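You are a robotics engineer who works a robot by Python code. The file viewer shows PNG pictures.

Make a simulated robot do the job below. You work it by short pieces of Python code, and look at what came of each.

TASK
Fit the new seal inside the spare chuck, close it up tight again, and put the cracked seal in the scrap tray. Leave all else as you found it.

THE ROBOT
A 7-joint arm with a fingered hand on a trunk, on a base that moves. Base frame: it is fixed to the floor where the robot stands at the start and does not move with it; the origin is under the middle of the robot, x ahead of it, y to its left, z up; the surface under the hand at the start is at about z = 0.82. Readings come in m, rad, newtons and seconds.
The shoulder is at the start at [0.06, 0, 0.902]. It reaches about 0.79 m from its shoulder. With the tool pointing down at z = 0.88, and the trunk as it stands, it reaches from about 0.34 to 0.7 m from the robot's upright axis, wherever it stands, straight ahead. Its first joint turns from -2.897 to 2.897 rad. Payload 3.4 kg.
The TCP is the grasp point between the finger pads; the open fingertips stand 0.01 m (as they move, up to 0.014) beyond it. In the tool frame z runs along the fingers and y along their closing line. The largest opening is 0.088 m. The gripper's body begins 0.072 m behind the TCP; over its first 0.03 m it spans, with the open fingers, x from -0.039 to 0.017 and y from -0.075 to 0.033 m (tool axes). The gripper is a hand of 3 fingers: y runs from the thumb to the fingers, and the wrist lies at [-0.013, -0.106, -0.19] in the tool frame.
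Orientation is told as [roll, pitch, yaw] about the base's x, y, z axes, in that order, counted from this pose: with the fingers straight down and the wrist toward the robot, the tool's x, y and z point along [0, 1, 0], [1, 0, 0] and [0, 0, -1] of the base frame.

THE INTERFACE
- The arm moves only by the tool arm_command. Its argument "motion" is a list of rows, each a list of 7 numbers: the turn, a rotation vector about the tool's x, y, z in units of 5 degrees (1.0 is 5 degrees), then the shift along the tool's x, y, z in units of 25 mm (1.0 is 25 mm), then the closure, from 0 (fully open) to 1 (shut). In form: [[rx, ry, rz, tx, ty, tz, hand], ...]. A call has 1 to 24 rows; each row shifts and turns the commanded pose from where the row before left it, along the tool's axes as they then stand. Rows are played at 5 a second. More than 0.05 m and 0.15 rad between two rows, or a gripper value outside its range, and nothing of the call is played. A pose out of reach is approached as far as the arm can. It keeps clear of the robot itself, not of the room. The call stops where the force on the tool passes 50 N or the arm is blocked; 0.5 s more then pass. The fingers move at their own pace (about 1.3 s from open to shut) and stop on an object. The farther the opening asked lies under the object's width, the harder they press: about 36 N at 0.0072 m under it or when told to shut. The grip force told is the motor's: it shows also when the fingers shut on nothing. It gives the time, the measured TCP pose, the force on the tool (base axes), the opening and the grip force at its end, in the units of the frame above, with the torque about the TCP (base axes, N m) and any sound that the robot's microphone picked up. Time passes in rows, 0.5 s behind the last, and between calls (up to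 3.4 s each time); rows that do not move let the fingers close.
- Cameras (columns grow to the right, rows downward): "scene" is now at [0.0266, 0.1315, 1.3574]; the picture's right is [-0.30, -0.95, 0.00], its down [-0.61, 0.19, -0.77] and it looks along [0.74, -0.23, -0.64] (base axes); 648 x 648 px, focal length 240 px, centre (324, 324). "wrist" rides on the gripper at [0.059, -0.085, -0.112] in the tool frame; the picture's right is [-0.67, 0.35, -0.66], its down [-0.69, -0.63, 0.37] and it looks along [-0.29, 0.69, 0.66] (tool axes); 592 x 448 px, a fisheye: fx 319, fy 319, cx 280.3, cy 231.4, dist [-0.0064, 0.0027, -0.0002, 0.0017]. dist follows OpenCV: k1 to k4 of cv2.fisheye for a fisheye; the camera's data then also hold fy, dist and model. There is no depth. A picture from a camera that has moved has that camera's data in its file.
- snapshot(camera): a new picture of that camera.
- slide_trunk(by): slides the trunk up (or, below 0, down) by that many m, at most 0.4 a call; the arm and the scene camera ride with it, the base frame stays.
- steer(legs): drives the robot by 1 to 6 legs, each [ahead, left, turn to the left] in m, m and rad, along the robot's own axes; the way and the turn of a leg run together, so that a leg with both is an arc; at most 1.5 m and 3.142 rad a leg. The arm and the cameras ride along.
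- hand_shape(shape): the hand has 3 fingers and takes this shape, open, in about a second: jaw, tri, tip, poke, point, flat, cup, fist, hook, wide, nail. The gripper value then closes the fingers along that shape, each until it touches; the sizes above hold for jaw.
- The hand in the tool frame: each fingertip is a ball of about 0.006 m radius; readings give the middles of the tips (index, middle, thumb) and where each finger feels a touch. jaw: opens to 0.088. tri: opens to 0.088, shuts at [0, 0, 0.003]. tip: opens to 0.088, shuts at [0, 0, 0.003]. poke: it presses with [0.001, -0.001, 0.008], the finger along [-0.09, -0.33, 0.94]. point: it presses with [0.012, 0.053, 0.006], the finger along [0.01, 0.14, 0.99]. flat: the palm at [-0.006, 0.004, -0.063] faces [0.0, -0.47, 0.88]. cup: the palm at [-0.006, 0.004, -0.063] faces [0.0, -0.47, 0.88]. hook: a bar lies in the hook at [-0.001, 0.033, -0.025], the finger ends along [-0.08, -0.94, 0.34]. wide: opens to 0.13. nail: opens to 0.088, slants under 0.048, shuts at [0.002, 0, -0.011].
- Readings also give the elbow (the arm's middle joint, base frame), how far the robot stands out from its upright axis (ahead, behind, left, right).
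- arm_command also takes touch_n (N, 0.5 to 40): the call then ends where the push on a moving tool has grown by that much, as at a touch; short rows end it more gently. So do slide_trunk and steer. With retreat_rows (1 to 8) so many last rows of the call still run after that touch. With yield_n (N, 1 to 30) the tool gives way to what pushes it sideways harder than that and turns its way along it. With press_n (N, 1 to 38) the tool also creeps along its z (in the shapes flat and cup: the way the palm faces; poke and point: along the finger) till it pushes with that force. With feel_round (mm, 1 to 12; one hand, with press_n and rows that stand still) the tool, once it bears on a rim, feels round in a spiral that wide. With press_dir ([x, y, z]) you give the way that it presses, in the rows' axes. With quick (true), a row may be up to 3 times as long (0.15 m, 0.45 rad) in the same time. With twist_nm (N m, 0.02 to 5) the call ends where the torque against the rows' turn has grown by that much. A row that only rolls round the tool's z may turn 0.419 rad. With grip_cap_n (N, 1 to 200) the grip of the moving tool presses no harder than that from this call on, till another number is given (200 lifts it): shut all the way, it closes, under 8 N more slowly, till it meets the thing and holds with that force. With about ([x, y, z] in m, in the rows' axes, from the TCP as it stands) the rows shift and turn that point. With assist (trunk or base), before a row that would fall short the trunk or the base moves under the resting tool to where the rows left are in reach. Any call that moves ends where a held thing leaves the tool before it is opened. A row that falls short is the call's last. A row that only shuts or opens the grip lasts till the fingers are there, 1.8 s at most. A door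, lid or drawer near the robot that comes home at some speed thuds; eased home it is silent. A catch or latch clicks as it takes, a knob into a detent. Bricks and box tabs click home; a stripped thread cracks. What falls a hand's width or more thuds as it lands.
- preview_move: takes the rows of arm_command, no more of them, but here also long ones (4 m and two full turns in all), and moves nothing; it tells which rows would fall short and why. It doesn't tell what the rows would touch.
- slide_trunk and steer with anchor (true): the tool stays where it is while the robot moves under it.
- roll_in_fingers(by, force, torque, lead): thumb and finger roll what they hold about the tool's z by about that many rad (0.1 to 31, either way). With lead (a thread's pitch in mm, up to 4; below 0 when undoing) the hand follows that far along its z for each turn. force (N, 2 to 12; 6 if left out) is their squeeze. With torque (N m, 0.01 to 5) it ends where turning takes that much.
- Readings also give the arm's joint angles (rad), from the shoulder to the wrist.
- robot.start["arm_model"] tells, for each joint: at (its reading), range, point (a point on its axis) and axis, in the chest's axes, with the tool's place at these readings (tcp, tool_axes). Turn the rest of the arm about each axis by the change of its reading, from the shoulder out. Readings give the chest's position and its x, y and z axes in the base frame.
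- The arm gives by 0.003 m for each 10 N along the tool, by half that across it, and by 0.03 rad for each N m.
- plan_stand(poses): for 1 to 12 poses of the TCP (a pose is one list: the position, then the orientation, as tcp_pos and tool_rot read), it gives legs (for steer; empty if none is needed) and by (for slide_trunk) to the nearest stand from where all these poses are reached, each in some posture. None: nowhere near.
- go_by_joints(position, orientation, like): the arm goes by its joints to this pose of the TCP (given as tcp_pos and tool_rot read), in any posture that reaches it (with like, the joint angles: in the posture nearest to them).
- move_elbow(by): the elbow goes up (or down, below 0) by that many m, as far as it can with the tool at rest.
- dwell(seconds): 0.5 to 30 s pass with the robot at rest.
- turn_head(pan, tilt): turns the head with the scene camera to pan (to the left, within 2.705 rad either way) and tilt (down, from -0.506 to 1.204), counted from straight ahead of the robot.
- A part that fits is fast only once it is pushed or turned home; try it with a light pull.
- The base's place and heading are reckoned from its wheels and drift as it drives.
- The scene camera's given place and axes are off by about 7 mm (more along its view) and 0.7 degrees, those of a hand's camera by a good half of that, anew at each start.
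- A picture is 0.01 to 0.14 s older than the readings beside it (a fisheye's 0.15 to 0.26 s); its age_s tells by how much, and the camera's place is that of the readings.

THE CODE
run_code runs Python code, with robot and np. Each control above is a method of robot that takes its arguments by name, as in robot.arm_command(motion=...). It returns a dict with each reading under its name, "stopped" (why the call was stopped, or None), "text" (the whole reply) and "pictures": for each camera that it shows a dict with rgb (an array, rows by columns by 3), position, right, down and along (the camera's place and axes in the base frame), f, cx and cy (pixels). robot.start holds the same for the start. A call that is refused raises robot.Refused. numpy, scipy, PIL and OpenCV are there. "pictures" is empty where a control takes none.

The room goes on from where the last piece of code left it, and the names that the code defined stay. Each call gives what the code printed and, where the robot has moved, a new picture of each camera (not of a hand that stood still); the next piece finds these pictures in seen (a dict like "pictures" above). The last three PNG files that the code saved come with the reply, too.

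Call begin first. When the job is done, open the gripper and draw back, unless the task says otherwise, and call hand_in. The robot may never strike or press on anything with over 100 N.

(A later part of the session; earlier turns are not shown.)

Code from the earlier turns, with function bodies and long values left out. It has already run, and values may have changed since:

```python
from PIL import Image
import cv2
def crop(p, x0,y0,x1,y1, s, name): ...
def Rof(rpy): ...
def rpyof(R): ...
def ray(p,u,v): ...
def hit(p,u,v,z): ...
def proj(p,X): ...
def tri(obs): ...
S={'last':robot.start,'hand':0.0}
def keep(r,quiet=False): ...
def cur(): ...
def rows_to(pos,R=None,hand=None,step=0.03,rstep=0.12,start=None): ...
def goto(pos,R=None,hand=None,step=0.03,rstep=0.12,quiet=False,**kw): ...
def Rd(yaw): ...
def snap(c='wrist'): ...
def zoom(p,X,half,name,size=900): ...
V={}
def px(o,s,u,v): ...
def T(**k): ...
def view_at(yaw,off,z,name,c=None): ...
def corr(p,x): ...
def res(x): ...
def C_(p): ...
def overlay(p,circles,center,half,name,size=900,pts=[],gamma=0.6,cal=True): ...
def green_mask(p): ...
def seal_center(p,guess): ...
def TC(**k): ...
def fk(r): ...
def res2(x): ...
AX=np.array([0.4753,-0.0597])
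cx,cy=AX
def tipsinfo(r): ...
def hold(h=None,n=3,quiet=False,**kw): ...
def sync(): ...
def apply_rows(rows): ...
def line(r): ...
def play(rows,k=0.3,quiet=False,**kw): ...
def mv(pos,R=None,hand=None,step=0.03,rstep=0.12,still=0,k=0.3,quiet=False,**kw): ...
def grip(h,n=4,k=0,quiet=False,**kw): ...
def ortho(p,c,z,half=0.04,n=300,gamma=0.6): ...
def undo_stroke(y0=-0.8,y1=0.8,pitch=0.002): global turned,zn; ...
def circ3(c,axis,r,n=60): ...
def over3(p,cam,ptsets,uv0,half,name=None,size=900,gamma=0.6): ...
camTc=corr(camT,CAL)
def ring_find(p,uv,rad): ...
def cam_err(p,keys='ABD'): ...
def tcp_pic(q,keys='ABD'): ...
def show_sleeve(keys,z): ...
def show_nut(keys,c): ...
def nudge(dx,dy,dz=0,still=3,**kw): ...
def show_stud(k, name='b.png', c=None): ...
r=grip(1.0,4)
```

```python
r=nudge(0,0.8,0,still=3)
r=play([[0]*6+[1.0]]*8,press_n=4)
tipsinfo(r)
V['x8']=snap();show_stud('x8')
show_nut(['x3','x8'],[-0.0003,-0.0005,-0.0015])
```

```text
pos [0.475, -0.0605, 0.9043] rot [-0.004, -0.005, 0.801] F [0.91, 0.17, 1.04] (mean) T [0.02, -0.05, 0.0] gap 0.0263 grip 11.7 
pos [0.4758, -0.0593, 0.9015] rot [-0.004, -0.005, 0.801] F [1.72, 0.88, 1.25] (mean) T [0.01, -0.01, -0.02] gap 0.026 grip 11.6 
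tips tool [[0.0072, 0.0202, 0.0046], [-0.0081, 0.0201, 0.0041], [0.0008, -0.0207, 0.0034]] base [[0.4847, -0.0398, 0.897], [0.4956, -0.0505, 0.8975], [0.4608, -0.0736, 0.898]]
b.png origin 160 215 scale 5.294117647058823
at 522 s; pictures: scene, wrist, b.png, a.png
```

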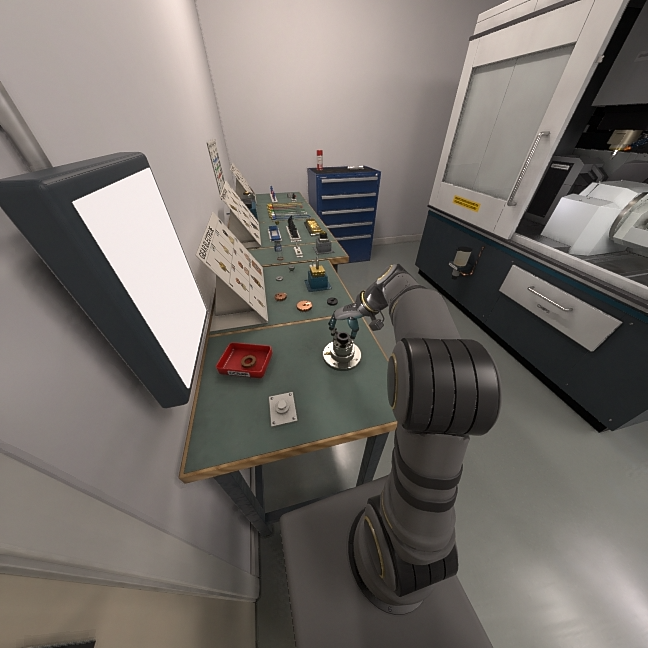

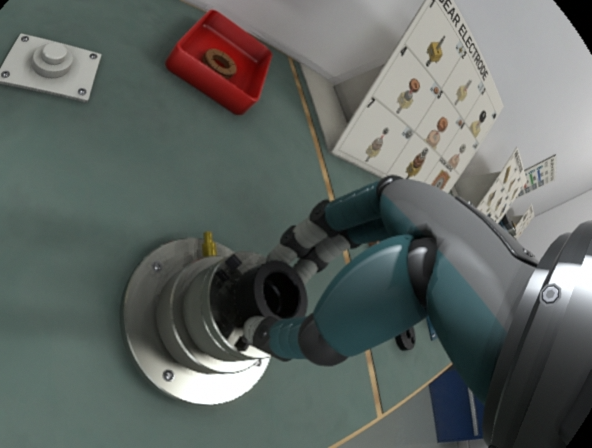

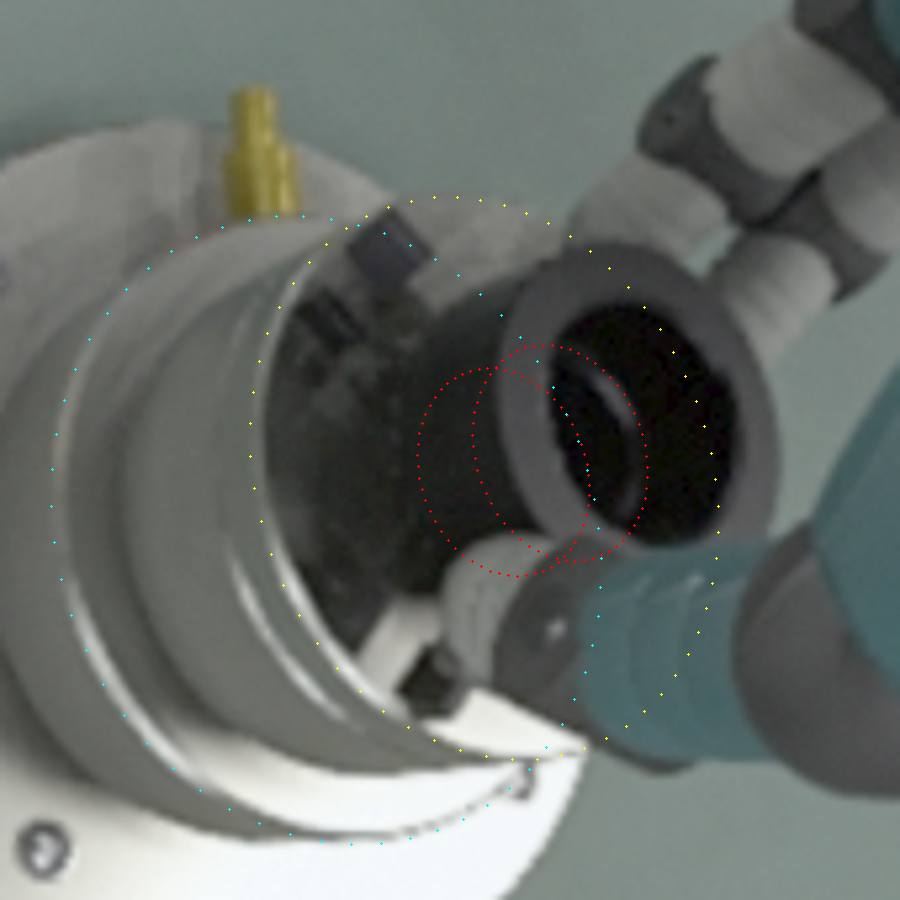

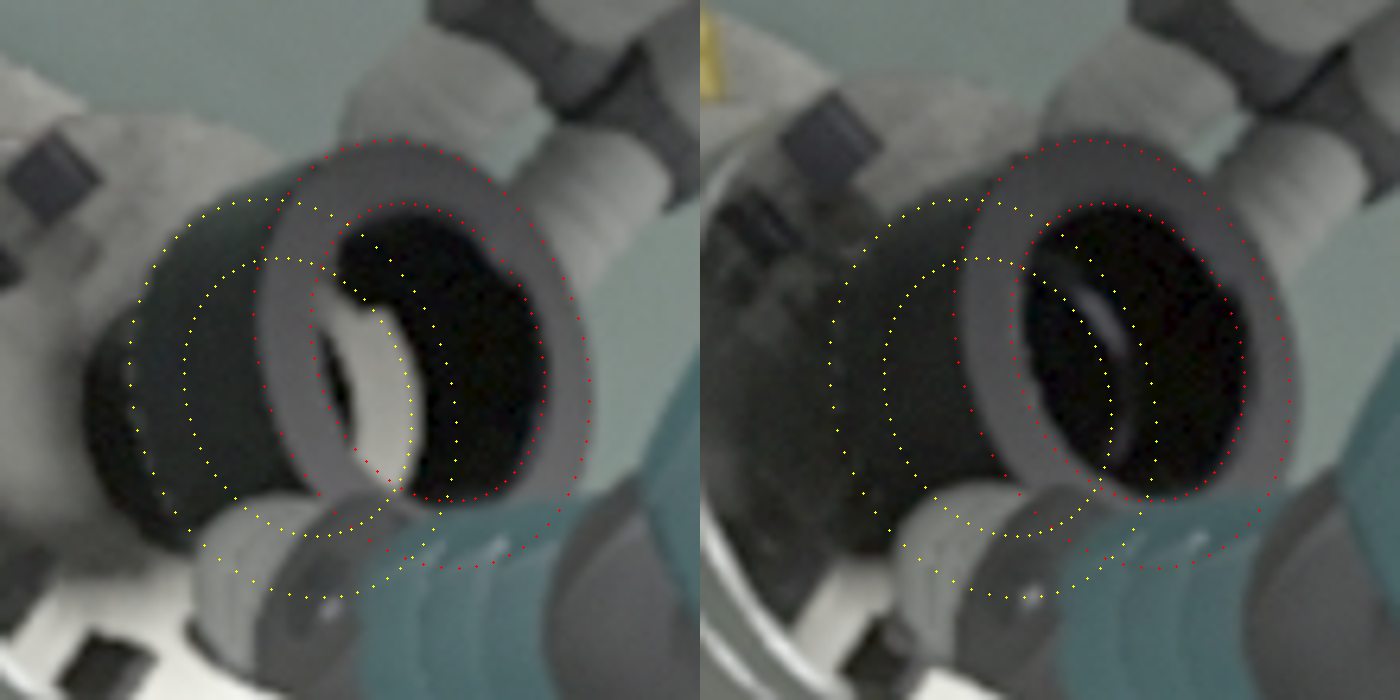

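```python
rows=[[0,0,np.degrees(0.1)/5,0,0,0,1.0]]*16+[[0]*6+[1.0]]*3
r=play(rows,press_n=3,twist_nm=0.3);tipsinfo(r)
V['y1']=snap();show_stud('y1')
r=nudge(0,0,-3.5,still=4)
V['y2']=snap()
r=nudge(0,0,2.5,still=3)
```

```text
pos [0.4747, -0.0603, 0.9] rot [0.007, -0.006, -0.795] F [2.3, 0.47, 2.79] (mean) T [-0.01, -0.01, 0.01] gap 0.0271 grip 12.0 
tips tool [[0.0072, 0.0202, 0.0046], [-0.0081, 0.0199, 0.003], [0.0012, -0.0218, 0.0019]] base [[0.494, -0.0697, 0.8956], [0.4829, -0.0802, 0.8971], [0.4603, -0.0439, 0.898]]
b.png origin 160 215 scale 5.294117647058823
pos [0.4753, -0.0595, 0.9027] rot [0.006, -0.003, -0.798] F [2.05, -0.59, -4.25] (mean) T [0.02, 0.03, 0.01] gap 0.0271 grip 11.5 
pos [0.4754, -0.0594, 0.9022] rot [0.007, -0.003, -0.797] F [0.86, -1.42, -1.77] (mean) T [-0.03, -0.01, 0.03] gap 0.0271 grip 12.4
at 528 s; pictures: scene, wrist, b.png
```

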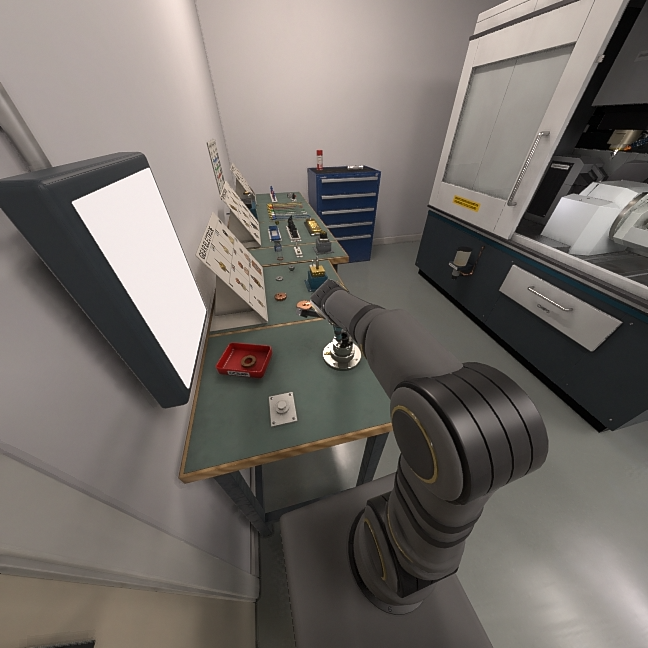

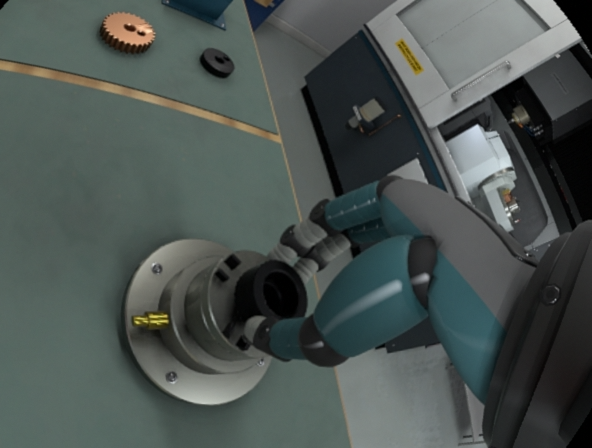

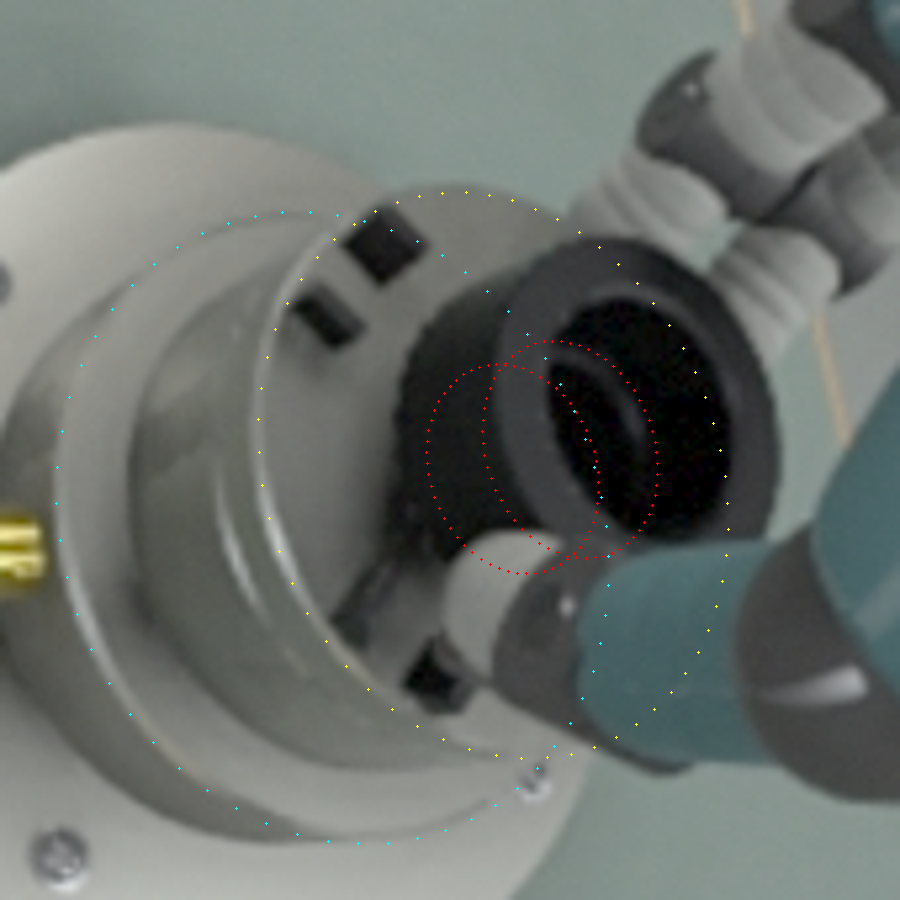

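```python
AXG=np.array([0.4756,-0.0602]); done=1.6; zn=0.9012
def do_stroke(y0,y1,z,cap=12,tw=0.25,op=0.5,rstep=0.12,lift=0.003):
    global done
    grip(op,3,quiet=True)
    mv([*AXG,z+lift],None,quiet=True)
    mv([*AXG,z+lift],Rd(y0),rstep=0.14,quiet=True)
    mv([*AXG,z],Rd(y0),still=1,quiet=True)
    r=grip(1.0,6,grip_cap_n=cap,quiet=True)
    r=mv([*AXG,z-0.002*(y0-y1)/6.283],Rd(y1),rstep=rstep,still=3,k=0,twist_nm=tw)
    done+=y0-r['tool_rot'][2]; print('  done',round(done,2),r.get('touch'))
    V['y']=snap()
    return r
ts=[]
for i in range(4):
    r=do_stroke(0.8,-0.8,zn); zn-=0.0003
    ts.append(overlay(V['y'],[(cx,cy,0.898,0.0165),(cx,cy,0.883,0.0285)],[cx,cy,0.89],70,None,size=400))
    if r['stopped']: break
Image.fromarray(np.concatenate(ts,1)).save('a.png')
```

```text
pos [0.4757, -0.0617, 0.8993] rot [-0.002, 0.001, -0.796] F [1.54, -0.46, 1.05] (mean) T [0.03, -0.02, 0.02] gap 0.0275 grip 11.6 
  done 3.2 [[0.0071, 0.0157, 0.0026], [-0.0072, 0.016, 0.0028], [0.0012, -0.017, 0.0022]]
pos [0.4755, -0.0597, 0.9009] rot [-0.002, 0.001, -0.802] F [1.34, -1.53, 0.29] (mean) T [0.02, 0.01, 0.04] gap 0.0271 grip 12.0 
  done 4.8 [[0.0064, 0.0165, 0.0025], [-0.0064, 0.0168, 0.0034], [-0.0007, -0.0173, 0.0017]]
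pos [0.4751, -0.0601, 0.901] rot [0.003, -0.002, -0.801] F [1.34, -1.46, -0.13] (mean) T [-0.03, -0.04, 0.03] gap 0.0263 grip 11.9 
  done 6.4 [[0.0066, 0.016, 0.0044], [-0.007, 0.0161, 0.0026], [0.0007, -0.0175, 0.0021]]
pos [0.4759, -0.0607, 0.8999] rot [0.004, 0.002, -0.801] F [2.5, 2.03, 2.28] (mean) T [-0.02, -0.01, 0.04] gap 0.0267 grip 11.7 
  done 8.0 [[0.0062, 0.0158, 0.0023], [-0.0058, 0.0158, 0.0041], [-0.0002, -0.0169, 0.0031]]
at 575 s; pictures: scene, wrist, a.png
```

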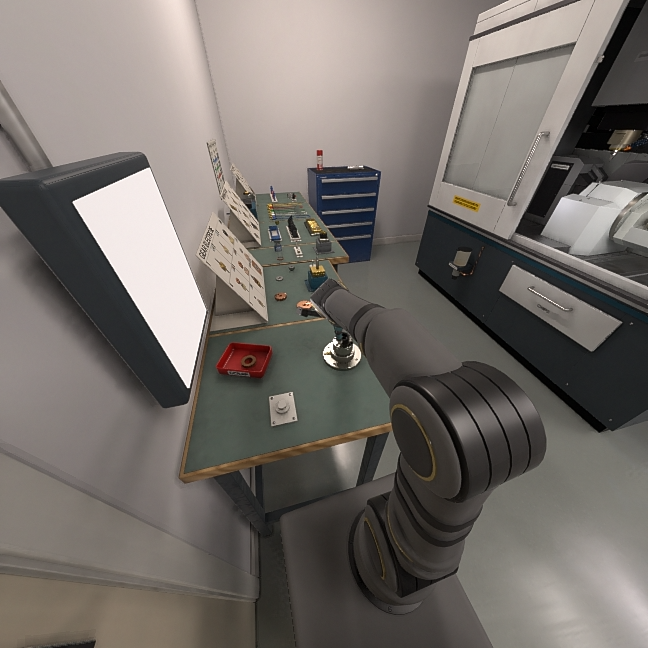

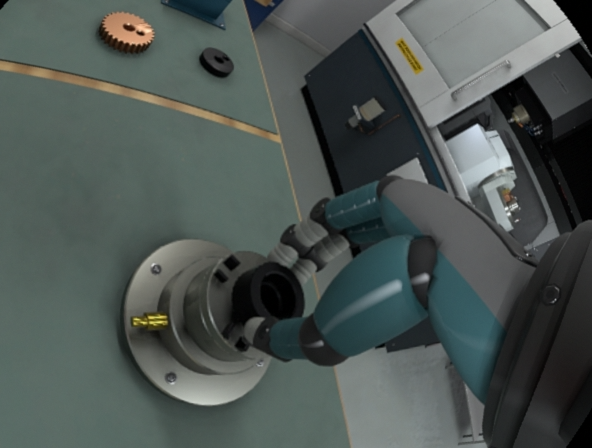

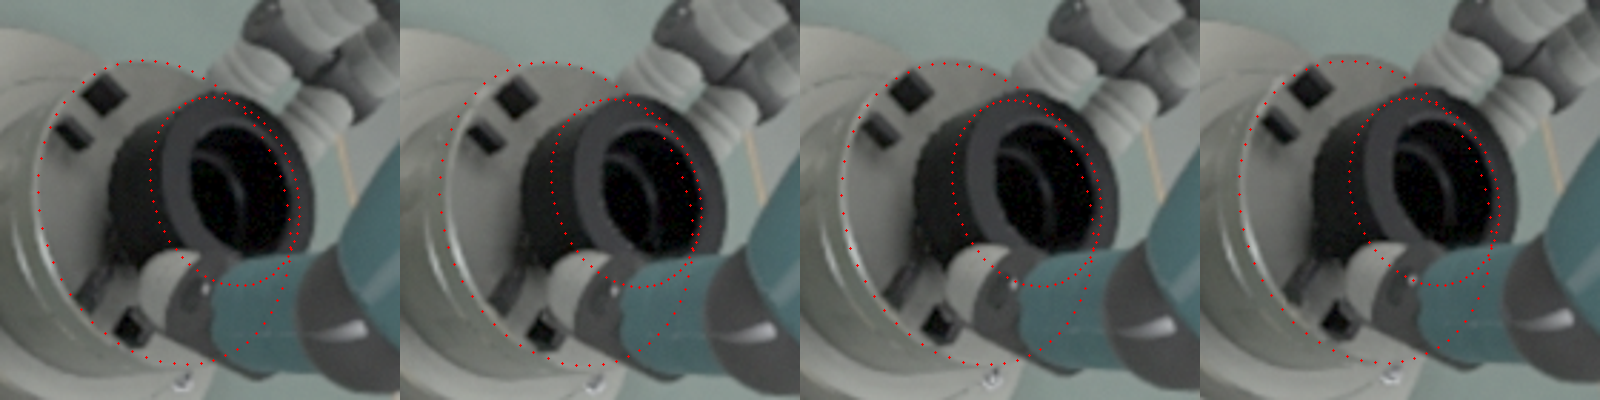

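```python
ts=[]; zn=0.8998
for i in range(3):
    r=do_stroke(0.8,-0.8,zn); zn-=0.0003
    ts.append(overlay(V['y'],[(cx,cy,0.898,0.0165),(cx,cy,0.883,0.0285)],[cx,cy,0.89],70,None,size=500))
    if r['stopped']: break
Image.fromarray(np.concatenate(ts,1)).save('a.png')
```

```text
pos [0.477, -0.059, 0.8997] rot [-0.009, -0.001, -0.801] F [2.51, 1.93, 0.08] (mean) T [0.01, -0.05, 0.06] gap 0.029 grip 12.1 
  done 9.6 [[0.0072, 0.0158, 0.0033], [-0.0067, 0.0167, 0.0034], [-0.0001, -0.0176, 0.0017]]
pos [0.4763, -0.0589, 0.8993] rot [0.0, -0.004, -0.801] F [0.47, -1.88, 1.27] (mean) T [-0.03, -0.05, 0.04] gap 0.0284 grip 11.7 
  done 11.2 [[0.0066, 0.0159, 0.0028], [-0.0058, 0.0161, 0.0032], [0.0005, -0.0168, 0.0021]]
pos [0.4762, -0.0605, 0.8966] rot [0.0, -0.003, -0.798] F [-1.89, 1.32, 0.43] (mean) T [0.06, 0.02, 0.04] gap 0.027 grip 12.2 
  done 12.8 [[0.0064, 0.0158, 0.0034], [-0.0058, 0.0161, 0.0026], [-0.0003, -0.0182, 0.0021]]
at 610 s; pictures: scene, wrist, a.png
```

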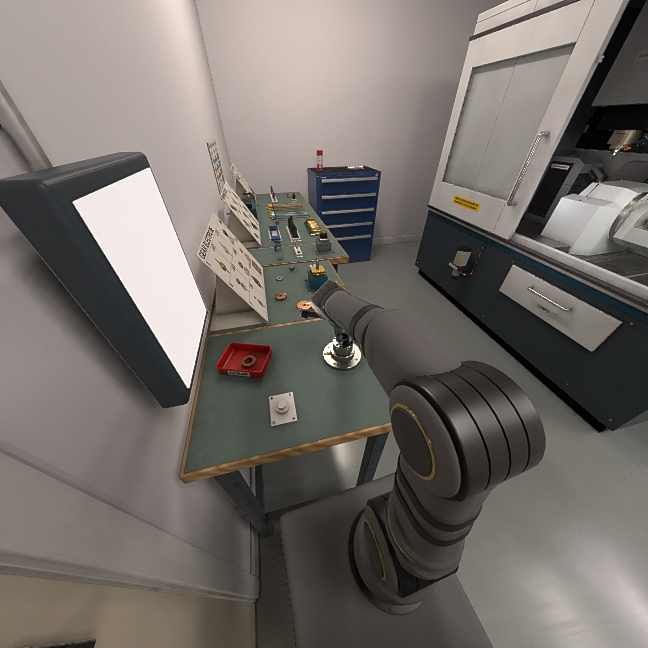

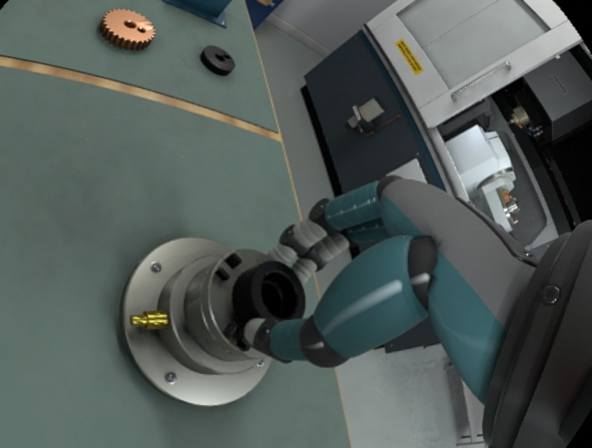

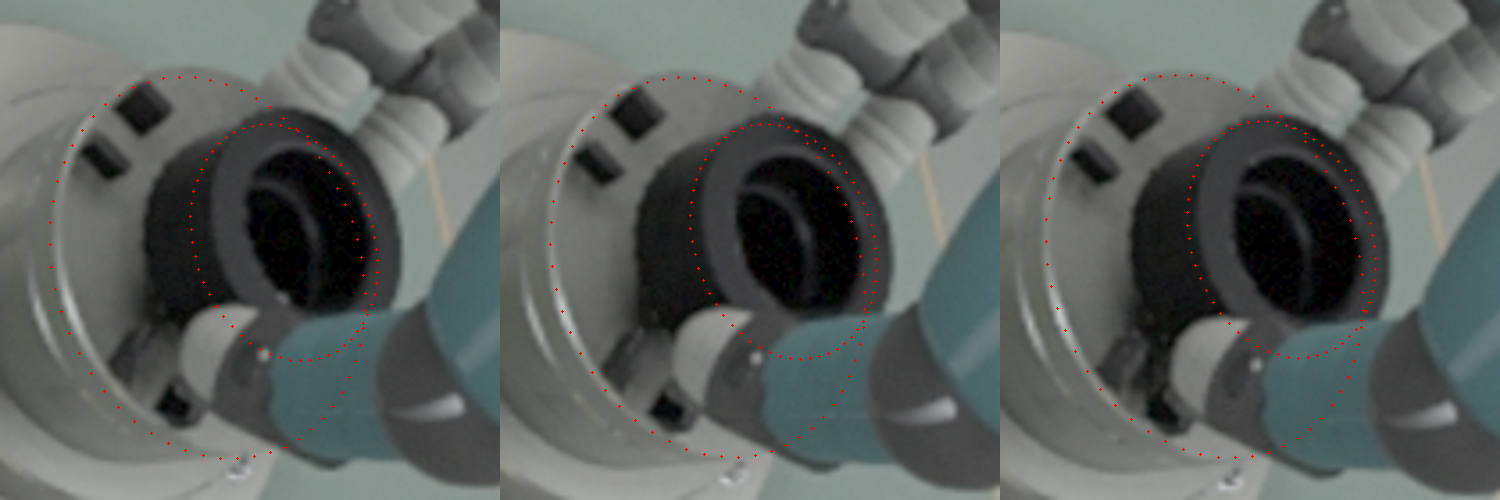

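```python
grip(0.45,3,quiet=True)
mv([*AXG,0.925],None,step=0.01,quiet=True)
mv([*AXG,0.925],Rd(0.4),quiet=True)
r=robot.hand_shape(shape='tip');S['last']=r;S['hand']=0
grip(0.47,5,quiet=True)
mv([*AXG,0.905],Rd(0.4),step=0.01,quiet=True)
AXG=np.array([0.4754,-0.0601])
ts=[]
for i in range(5):
    r=do_stroke(0.42,-0.48,0.8975,op=0.47,rstep=0.09,tw=0.2,lift=0.002)
    ts.append(overlay(V['y'],[(cx,cy,0.898,0.0165),(cx,cy,0.883,0.0285)],[cx,cy,0.89],70,None,size=400))
    if r['stopped']: break
Image.fromarray(np.concatenate(ts[-4:],1)).save('a.png')
```

```text
pos [0.475, -0.0596, 0.8991] rot [0.0, -0.003, -0.478] F [-2.23, -0.87, 2.28] (mean) T [0.02, 0.0, 0.08] gap 0.0299 grip 12.1 
  done 13.7 [[-0.0002, 0.0173, 0.0026], None, [0.0009, -0.0171, 0.0033]]
pos [0.4759, -0.0604, 0.8983] rot [0.0, -0.003, -0.478] F [1.4, 0.4, 0.37] (mean) T [-0.03, -0.03, 0.01] gap 0.0384 grip 12.1 
  done 14.6 [[0.0005, 0.0294, 0.0106], None, [-0.0008, -0.0268, 0.0092]]
pos [0.4771, -0.0595, 0.8965] rot [0.004, -0.003, -0.48] F [1.77, 0.19, 0.01] (mean) T [-0.04, -0.02, 0.05] gap 0.0293 grip 11.8 
  done 15.5 [[-0.0005, 0.0174, 0.0042], None, [-0.0004, -0.0177, 0.0034]]
pos [0.4755, -0.0601, 0.8971] rot [0.0, 0.0, -0.482] F [-0.83, 2.04, 0.29] (mean) T [0.02, -0.03, 0.04] gap 0.0293 grip 12.1 
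  done 16.4 [[0.0004, 0.0176, 0.0034], None, [0.0005, -0.0173, 0.0029]]
pos [0.4755, -0.059, 0.8987] rot [0.001, 0.001, -0.478] F [1.96, -1.83, 0.82] (mean) T [-0.02, -0.01, 0.05] gap 0.027 grip 11.6 
  done 17.3 [[0.0009, 0.0164, 0.0047], None, [0.0012, -0.0165, 0.0021]]
at 668 s; pictures: scene, wrist, a.png
```

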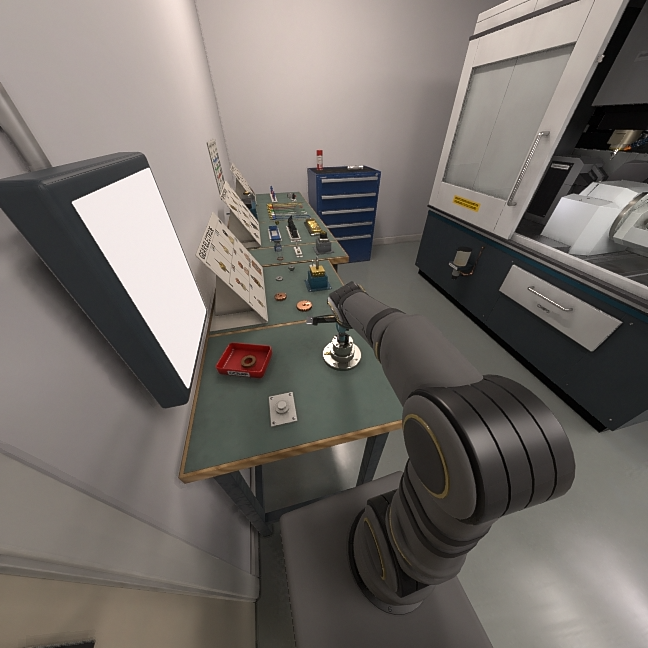

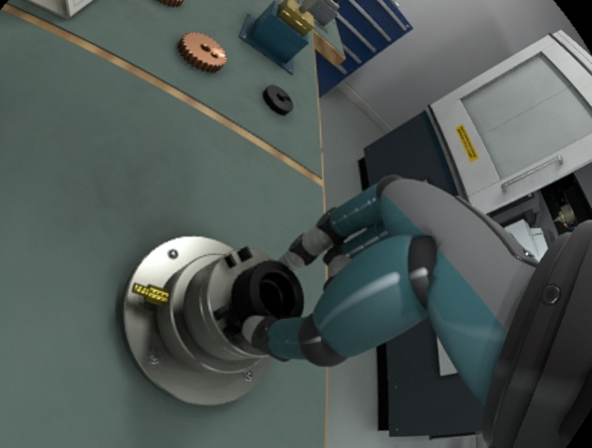

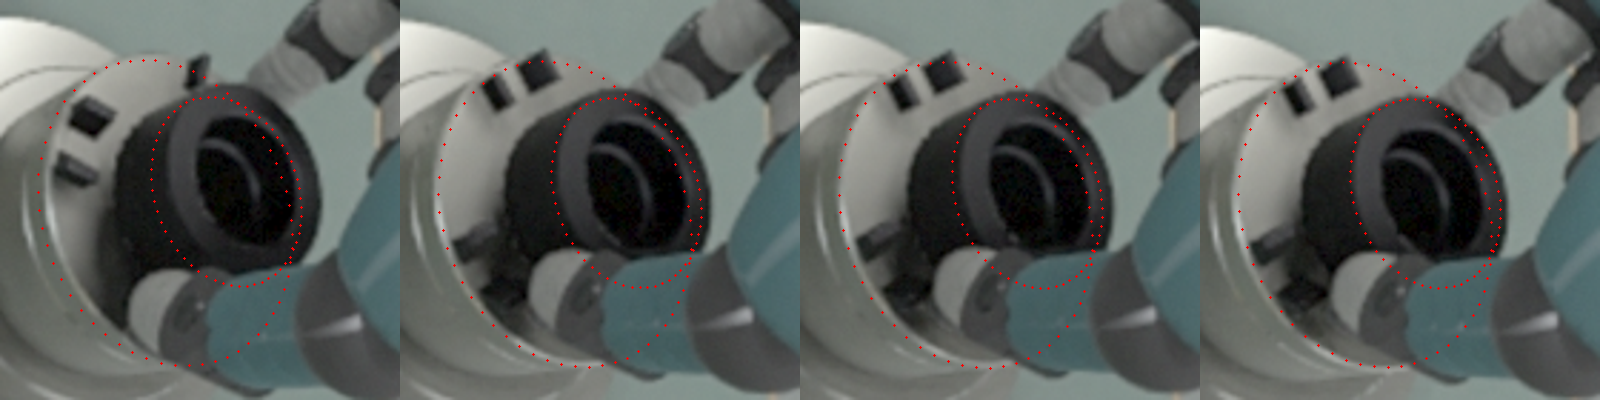

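```python
done-=0.9
grip(0.45,3,quiet=True)
mv([*AXG,0.93],None,step=0.01,quiet=True)
r=mv([0.47,-0.135,0.955],Rd(0),hand=0,still=3)
V['z1']=snap()
def lugs(keys):
    ts=[]
    for k in keys:
        t=ortho(V[k],AX,0.885,n=500); cv2.drawMarker(t,(250,250),(255,0,0));
        for a in (42,132,222,312): cv2.line(t,(250,250),(int(250-240*np.sin(np.radians(a))),int(250-240*np.cos(np.radians(a)))),(255,0,0),1)
        ts.append(t)
    Image.fromarray(np.concatenate(ts,1)).save('a.png')
lugs(['a','z1'])
```

```text
pos [0.4711, -0.1369, 0.9561] rot [-0.002, 0.001, 0.001] F [0.03, 0.27, 0.27] (mean) T [0.0, -0.02, 0.0] gap 0.0828 grip 0.1
at 672 s; pictures: scene, wrist, a.png
```

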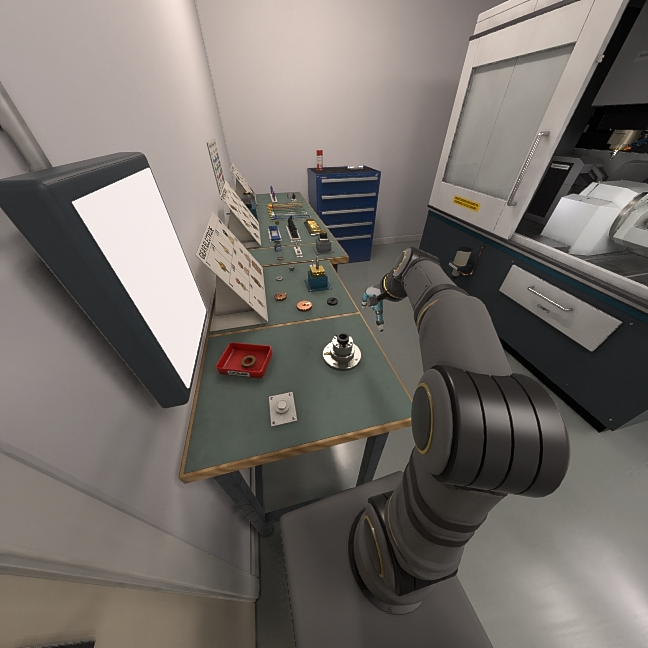

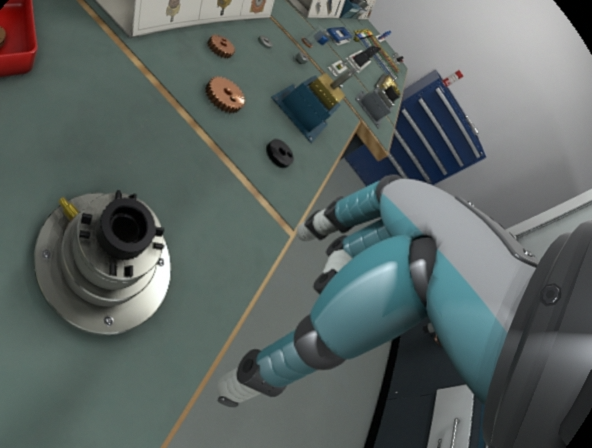

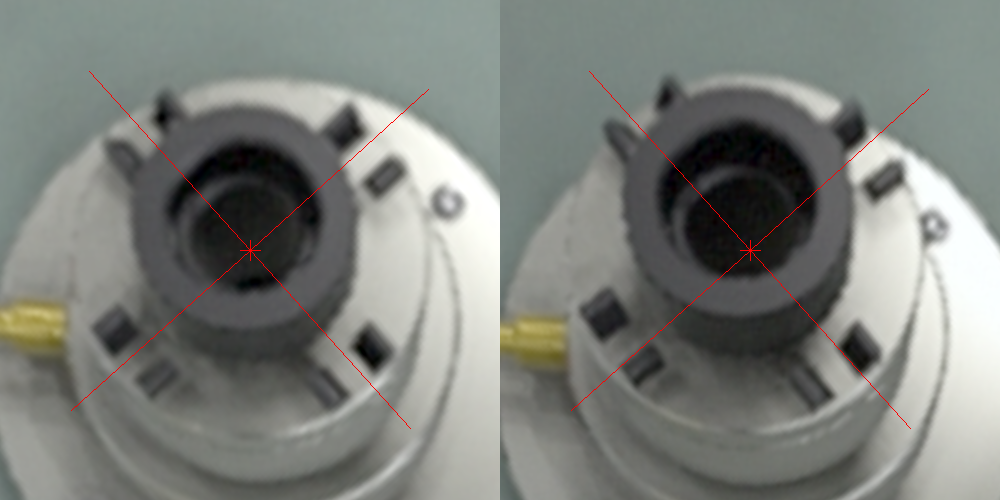

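```python
r=robot.hand_shape(shape='tri');S['last']=r;S['hand']=0
mv([*AXG,0.94],Rd(-0.81),hand=0.1,quiet=True)
mv([*AXG,0.90],Rd(-0.81),step=0.012,quiet=True)
r=mv([*AXG,0.877],Rd(-0.81),step=0.005,touch_n=3,still=1)
r=grip(1.0,9,grip_cap_n=8);print(r.get('touch'))
r=mv([*AXG,0.877],Rd(0.81),rstep=0.1,still=3,k=0,twist_nm=0.25)
grip(0.1,4,quiet=True)
mv([*AXG,0.935],None,step=0.012,quiet=True)
r=mv([0.47,-0.135,0.955],Rd(0),hand=0,still=3)
V['z2']=snap();lugs(['a','z2'])
```

```text
pos [0.4751, -0.06, 0.8766] rot [0.0, 0.005, -0.812] F [0.0, 0.8, 0.2]  T [-0.03, 0.0, -0.01] gap 0.0809 grip 0.0 
pos [0.475, -0.0597, 0.8761] rot [0.0, 0.007, -0.812] F [0.02, 0.14, -0.15] (mean) T [0.0, -0.01, 0.0] gap 0.0532 grip 8.7 
[[0.0059, 0.0297, 0.0033], [-0.0067, 0.0291, 0.0031], [-0.0001, -0.0281, 0.0028]]
pos [0.4755, -0.0609, 0.8771] rot [-0.004, 0.002, 0.811] F [-1.88, -0.39, -0.12] (mean) T [0.02, -0.02, 0.0] gap 0.0534 grip 8.3 
pos [0.4689, -0.1343, 0.9554] rot [0.005, -0.002, 0.001] F [-0.2, 0.18, -0.27] (mean) T [0.0, 0.01, -0.01] gap 0.0868 grip 0.2
at 691 s; pictures: scene, wrist, a.png
```

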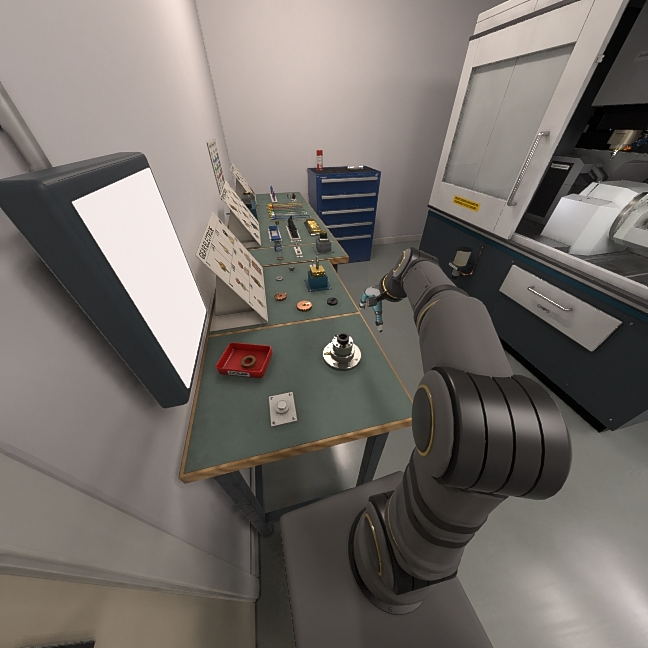

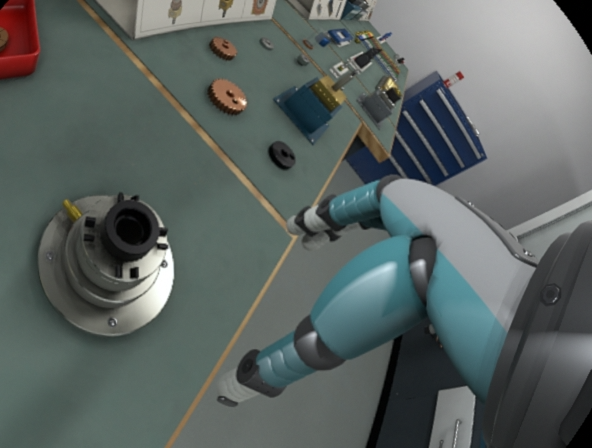

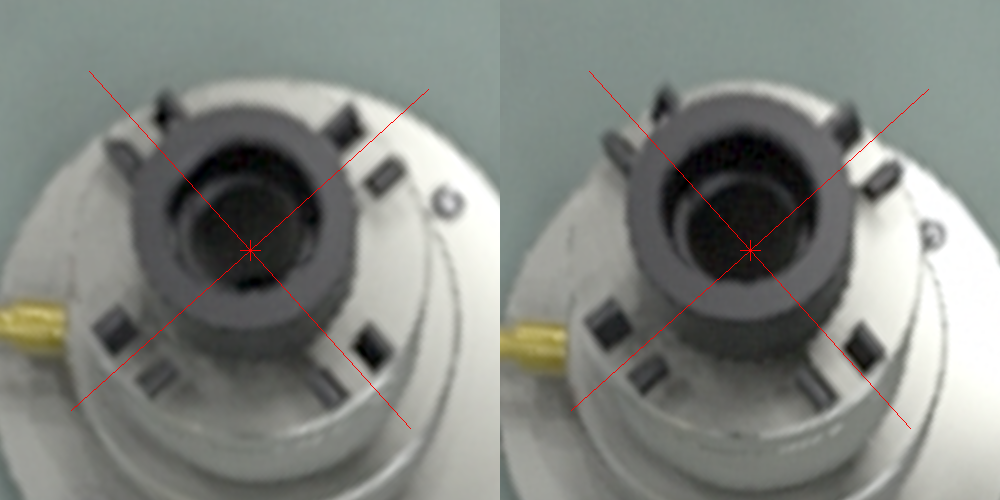

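```python
r=robot.hand_shape(shape='tip');S['last']=r;S['hand']=0
mv([*AXG,0.94],Rd(0.2),hand=0.5,quiet=True)
grip(0.5,4,quiet=True)
mv([*AXG,0.905],Rd(0.2),step=0.01,quiet=True)
ts=[]
for i in range(6):
    r=do_stroke(0.22,-0.35,0.897,op=0.5,rstep=0.06,tw=0.2,lift=0.001)
    ts.append(overlay(V['y'],[(cx,cy,0.898,0.0165),(cx,cy,0.883,0.0285)],[cx,cy,0.89],70,None,size=400))
    if r['stopped'] or r['ft_torque'][2]>0.15: break
Image.fromarray(np.concatenate(ts[-4:],1)).save('a.png')
```

```text
pos [0.4756, -0.0609, 0.8965] rot [-0.005, 0.0, -0.349] F [1.49, -0.78, 0.48] (mean) T [-0.01, 0.03, 0.07] gap 0.0288 grip 11.8 
  done 16.96 [[0.0002, 0.0177, 0.0024], None, [0.0002, -0.0172, 0.0013]]
pos [0.4752, -0.0608, 0.8973] rot [0.001, -0.006, -0.346] F [4.22, 0.64, 0.62] (mean) T [-0.01, -0.01, 0.06] gap 0.0264 grip 11.8 
  done 17.53 [[-0.0004, 0.0174, 0.0046], None, [0.0007, -0.017, 0.0027]]
pos [0.4757, -0.0603, 0.897] rot [0.002, -0.004, -0.349] F [2.14, -0.41, 0.44] (mean) T [0.03, -0.03, 0.07] gap 0.0285 grip 12.2 
  done 18.1 [[-0.0014, 0.0164, 0.0028], None, [-0.0005, -0.0186, 0.0018]]
pos [0.4742, -0.0603, 0.8977] rot [0.001, -0.001, -0.35] F [1.9, -0.88, -0.05] (mean) T [0.02, -0.03, 0.05] gap 0.029 grip 12.5 
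  done 18.67 [[-0.0001, 0.0179, 0.0035], None, [0.0003, -0.0166, 0.0017]]
pos [0.4759, -0.0604, 0.8971] rot [0.005, 0.001, -0.349] F [-0.8, -0.16, -0.01] (mean) T [0.02, -0.01, 0.07] gap 0.0272 grip 12.5 
  done 19.24 [[-0.0009, 0.0169, 0.0037], None, [0.0006, -0.0182, 0.0024]]
pos [0.477, -0.0596, 0.8962] rot [0.0, -0.004, -0.346] F [0.04, 0.06, 2.58] (mean) T [0.04, 0.01, 0.18] gap 0.0285 grip 12.1 
  done 19.8 [[0.0002, 0.0173, 0.0032], None, [-0.0012, -0.0181, 0.0022]]
at 752 s; pictures: scene, wrist, a.png
```

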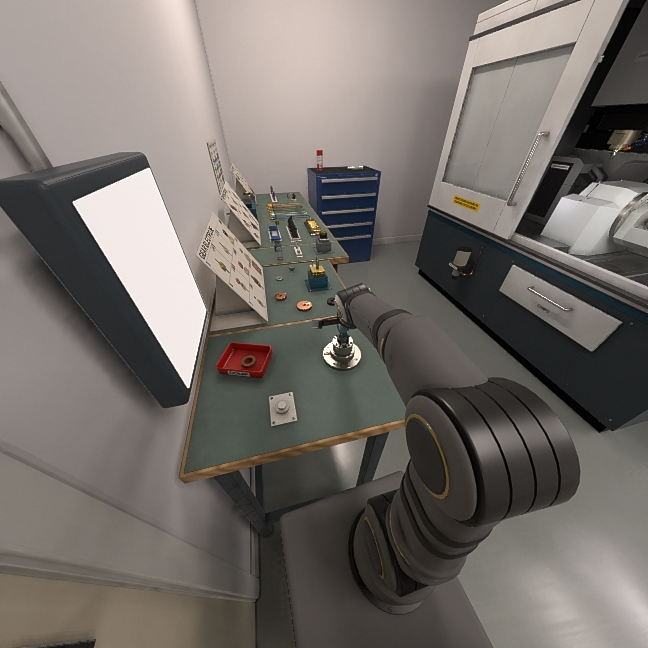

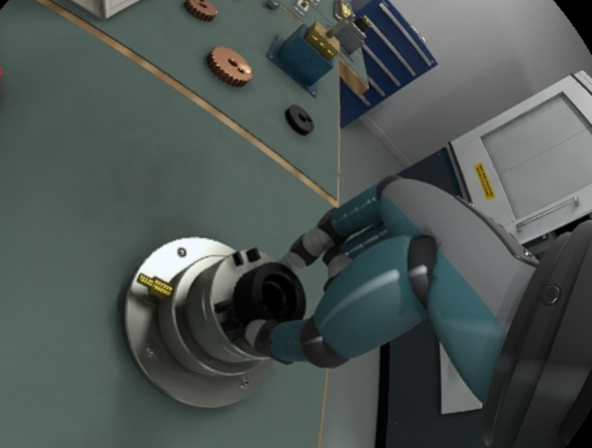

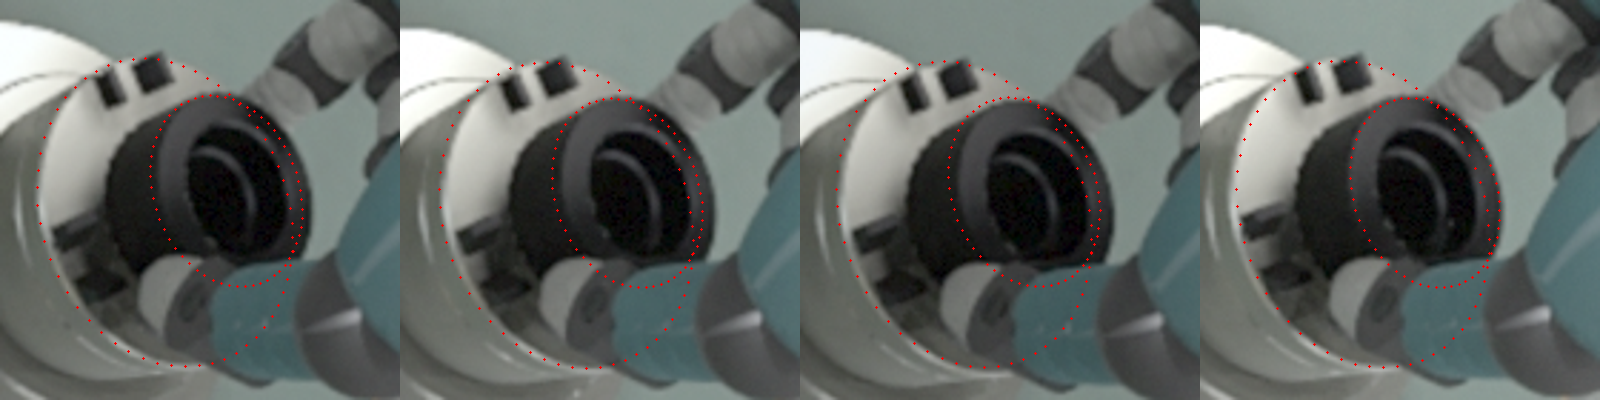

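```python
grip(0.5,3,quiet=True)
mv([*AXG,0.898],Rd(0.2),quiet=True)
r=mv([*AXG,0.8958],Rd(0.2),still=2)
r=grip(1.0,8,grip_cap_n=28);print(r.get('touch'))
V['k0']=snap()
for i in range(10):
    r=play([[0,0,np.degrees(0.05)/5,0,0,0,1.0]]+[[0]*6+[1.0]]*2,k=0,quiet=True)
    print(r['tool_rot'][2],r['ft_torque'],r['mean force'],r['fingertips'][0],r['fingertips'][2],r['finger_gap'],r['gripper_force'],[l for l in r['text'].split('\n') if 'sound' in l or 'heard' in l])
    if r['ft_torque'][2]>0.45 or r['stopped']: break
V['k1']=snap()
a=[overlay(V[k],[(cx,cy,0.898,0.0165),(cx,cy,0.883,0.0285)],[cx,cy,0.89],70,None,size=700) for k in ['k0','k1']]
Image.fromarray(np.concatenate(a,1)).save('a.png')
```

```text
pos [0.4759, -0.0621, 0.8958] rot [0.001, 0.001, 0.199] F [0.02, 0.3, -0.11] (mean) T [0.0, 0.0, -0.01] gap 0.0443 grip 0.1 
pos [0.4757, -0.0621, 0.8958] rot [0.001, -0.001, 0.199] F [-0.02, 0.21, 0.46] (mean) T [0.04, -0.03, 0.0] gap 0.0245 grip 28.0 
[[0.0002, 0.0179, 0.0028], None, [0.0009, -0.0166, 0.0031]]
0.149 [0.0, 0.01, -0.02] [0.23, 0.59, 0.0] [0.0003, 0.0201, 0.0033] [0.0003, -0.0199, 0.0014] 0.0237 28.3 []
0.102 [0.01, -0.02, 0.08] [-0.33, 2.06, 0.23] [0.0003, 0.0201, 0.0033] [-0.0012, -0.0194, 0.0018] 0.0237 27.7 []
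0.049 [0.02, -0.05, 0.11] [-0.22, 2.78, 0.48] [0.0003, 0.0201, 0.0033] [-0.0012, -0.0203, 0.0024] 0.0238 27.9 []
0.003 [-0.03, -0.08, 0.15] [0.62, 2.76, 1.56] [0.0011, 0.02, 0.0032] [-0.0033, -0.0209, 0.0015] 0.0237 28.2 []
-0.043 [0.03, -0.01, 0.16] [-0.09, 0.54, 0.05] [-0.0012, 0.0195, 0.0031] [-0.0031, -0.021, 0.0017] 0.0232 27.9 []
-0.095 [0.02, 0.0, 0.23] [0.47, 0.48, 1.9] [-0.0004, 0.0185, 0.0033] [-0.0006, -0.0209, 0.0017] 0.0232 27.9 []
-0.145 [0.0, 0.0, 0.27] [1.23, 0.51, 3.03] [-0.0004, 0.0185, 0.0033] [-0.0006, -0.0209, 0.0017] 0.0232 28.6 []
-0.189 [-0.03, -0.05, 0.25] [2.06, 0.43, 1.52] [-0.0004, 0.0199, 0.0027] [-0.0006, -0.0209, 0.0017] 0.0232 28.5 []
-0.243 [0.01, 0.0, 0.31] [0.16, 0.42, 1.1] [-0.0004, 0.0199, 0.0027] [0.0004, -0.0212, 0.0018] 0.0232 27.5 []
-0.291 [0.0, -0.04, 0.31] [1.44, -1.36, 0.31] [-0.0004, 0.0199, 0.0027] [0.0003, -0.0201, 0.0017] 0.0233 27.4 []
at 765 s; pictures: scene, wrist, a.png
```

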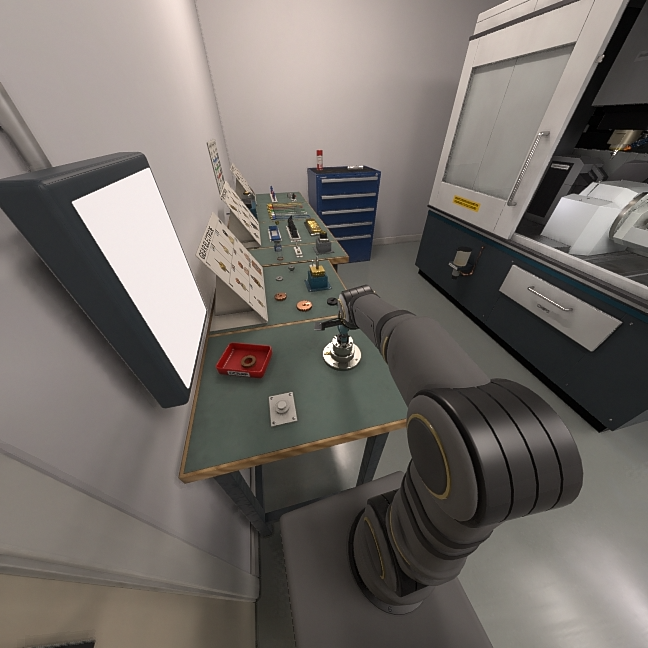

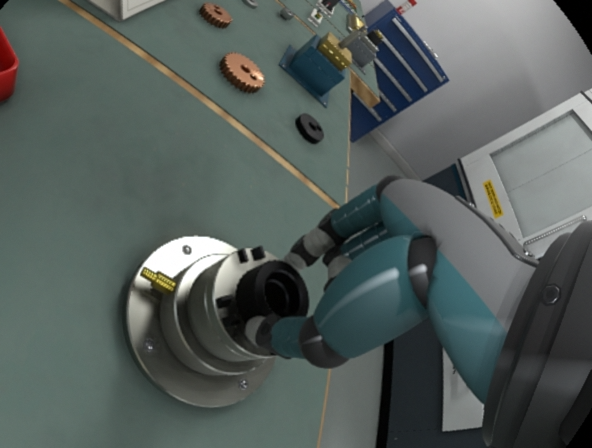

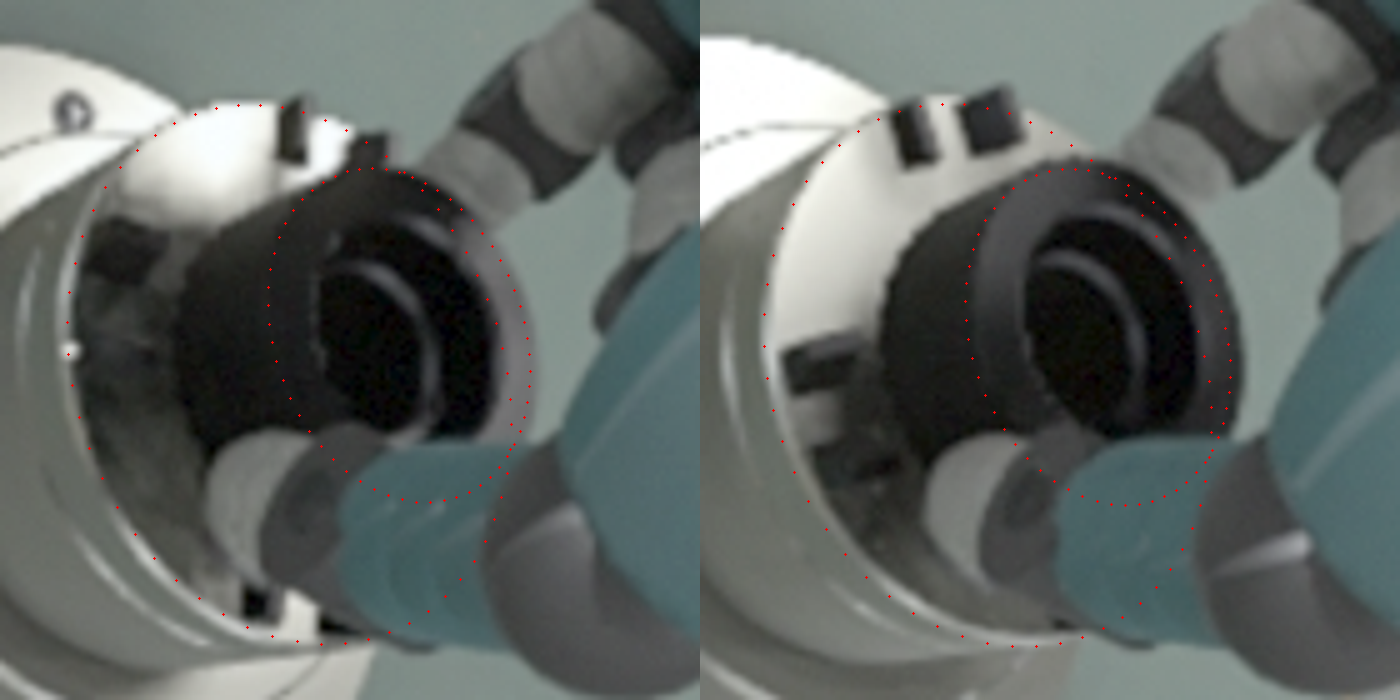

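```python
def tstep(a):
    r=play([[0,0,np.degrees(a)/5,0,0,0,1.0]]+[[0]*6+[1.0]]*2,k=0,quiet=True)
    tz=[r['ft_torque'][2]]
    for j in range(3):
        r2=robot.dwell(seconds=0.5); tz.append(r2['ft_torque'][2])
    print(r['tool_rot'][2],round(np.mean(tz),3),r['mean force'],r['fingertips'][0],r['fingertips'][2],r['finger_gap'],[l for l in r['text'].split('\n') if 'sound' in l or 'heard' in l])
    return r,np.mean(tz)
for i in range(8):
    r,t=tstep(-0.04)
    if t<0.04: break
```

```text
-0.256 0.262 [2.39, -1.01, 2.19] [-0.0004, 0.0199, 0.0027] [0.0008, -0.0197, 0.0021] 0.0233 []
-0.22 0.232 [2.01, -0.31, 1.42] [-0.0004, 0.0199, 0.0027] [0.0018, -0.0195, 0.002] 0.0232 []
-0.178 0.178 [2.26, -1.69, 0.65] [-0.0005, 0.0195, 0.0024] [0.0034, -0.0198, 0.0017] 0.0232 []
-0.147 0.023 [1.45, -1.58, 0.8] [-0.0005, 0.0195, 0.0024] [0.0022, -0.0202, 0.002] 0.0232 []
at 774 s; pictures: scene, wrist
```

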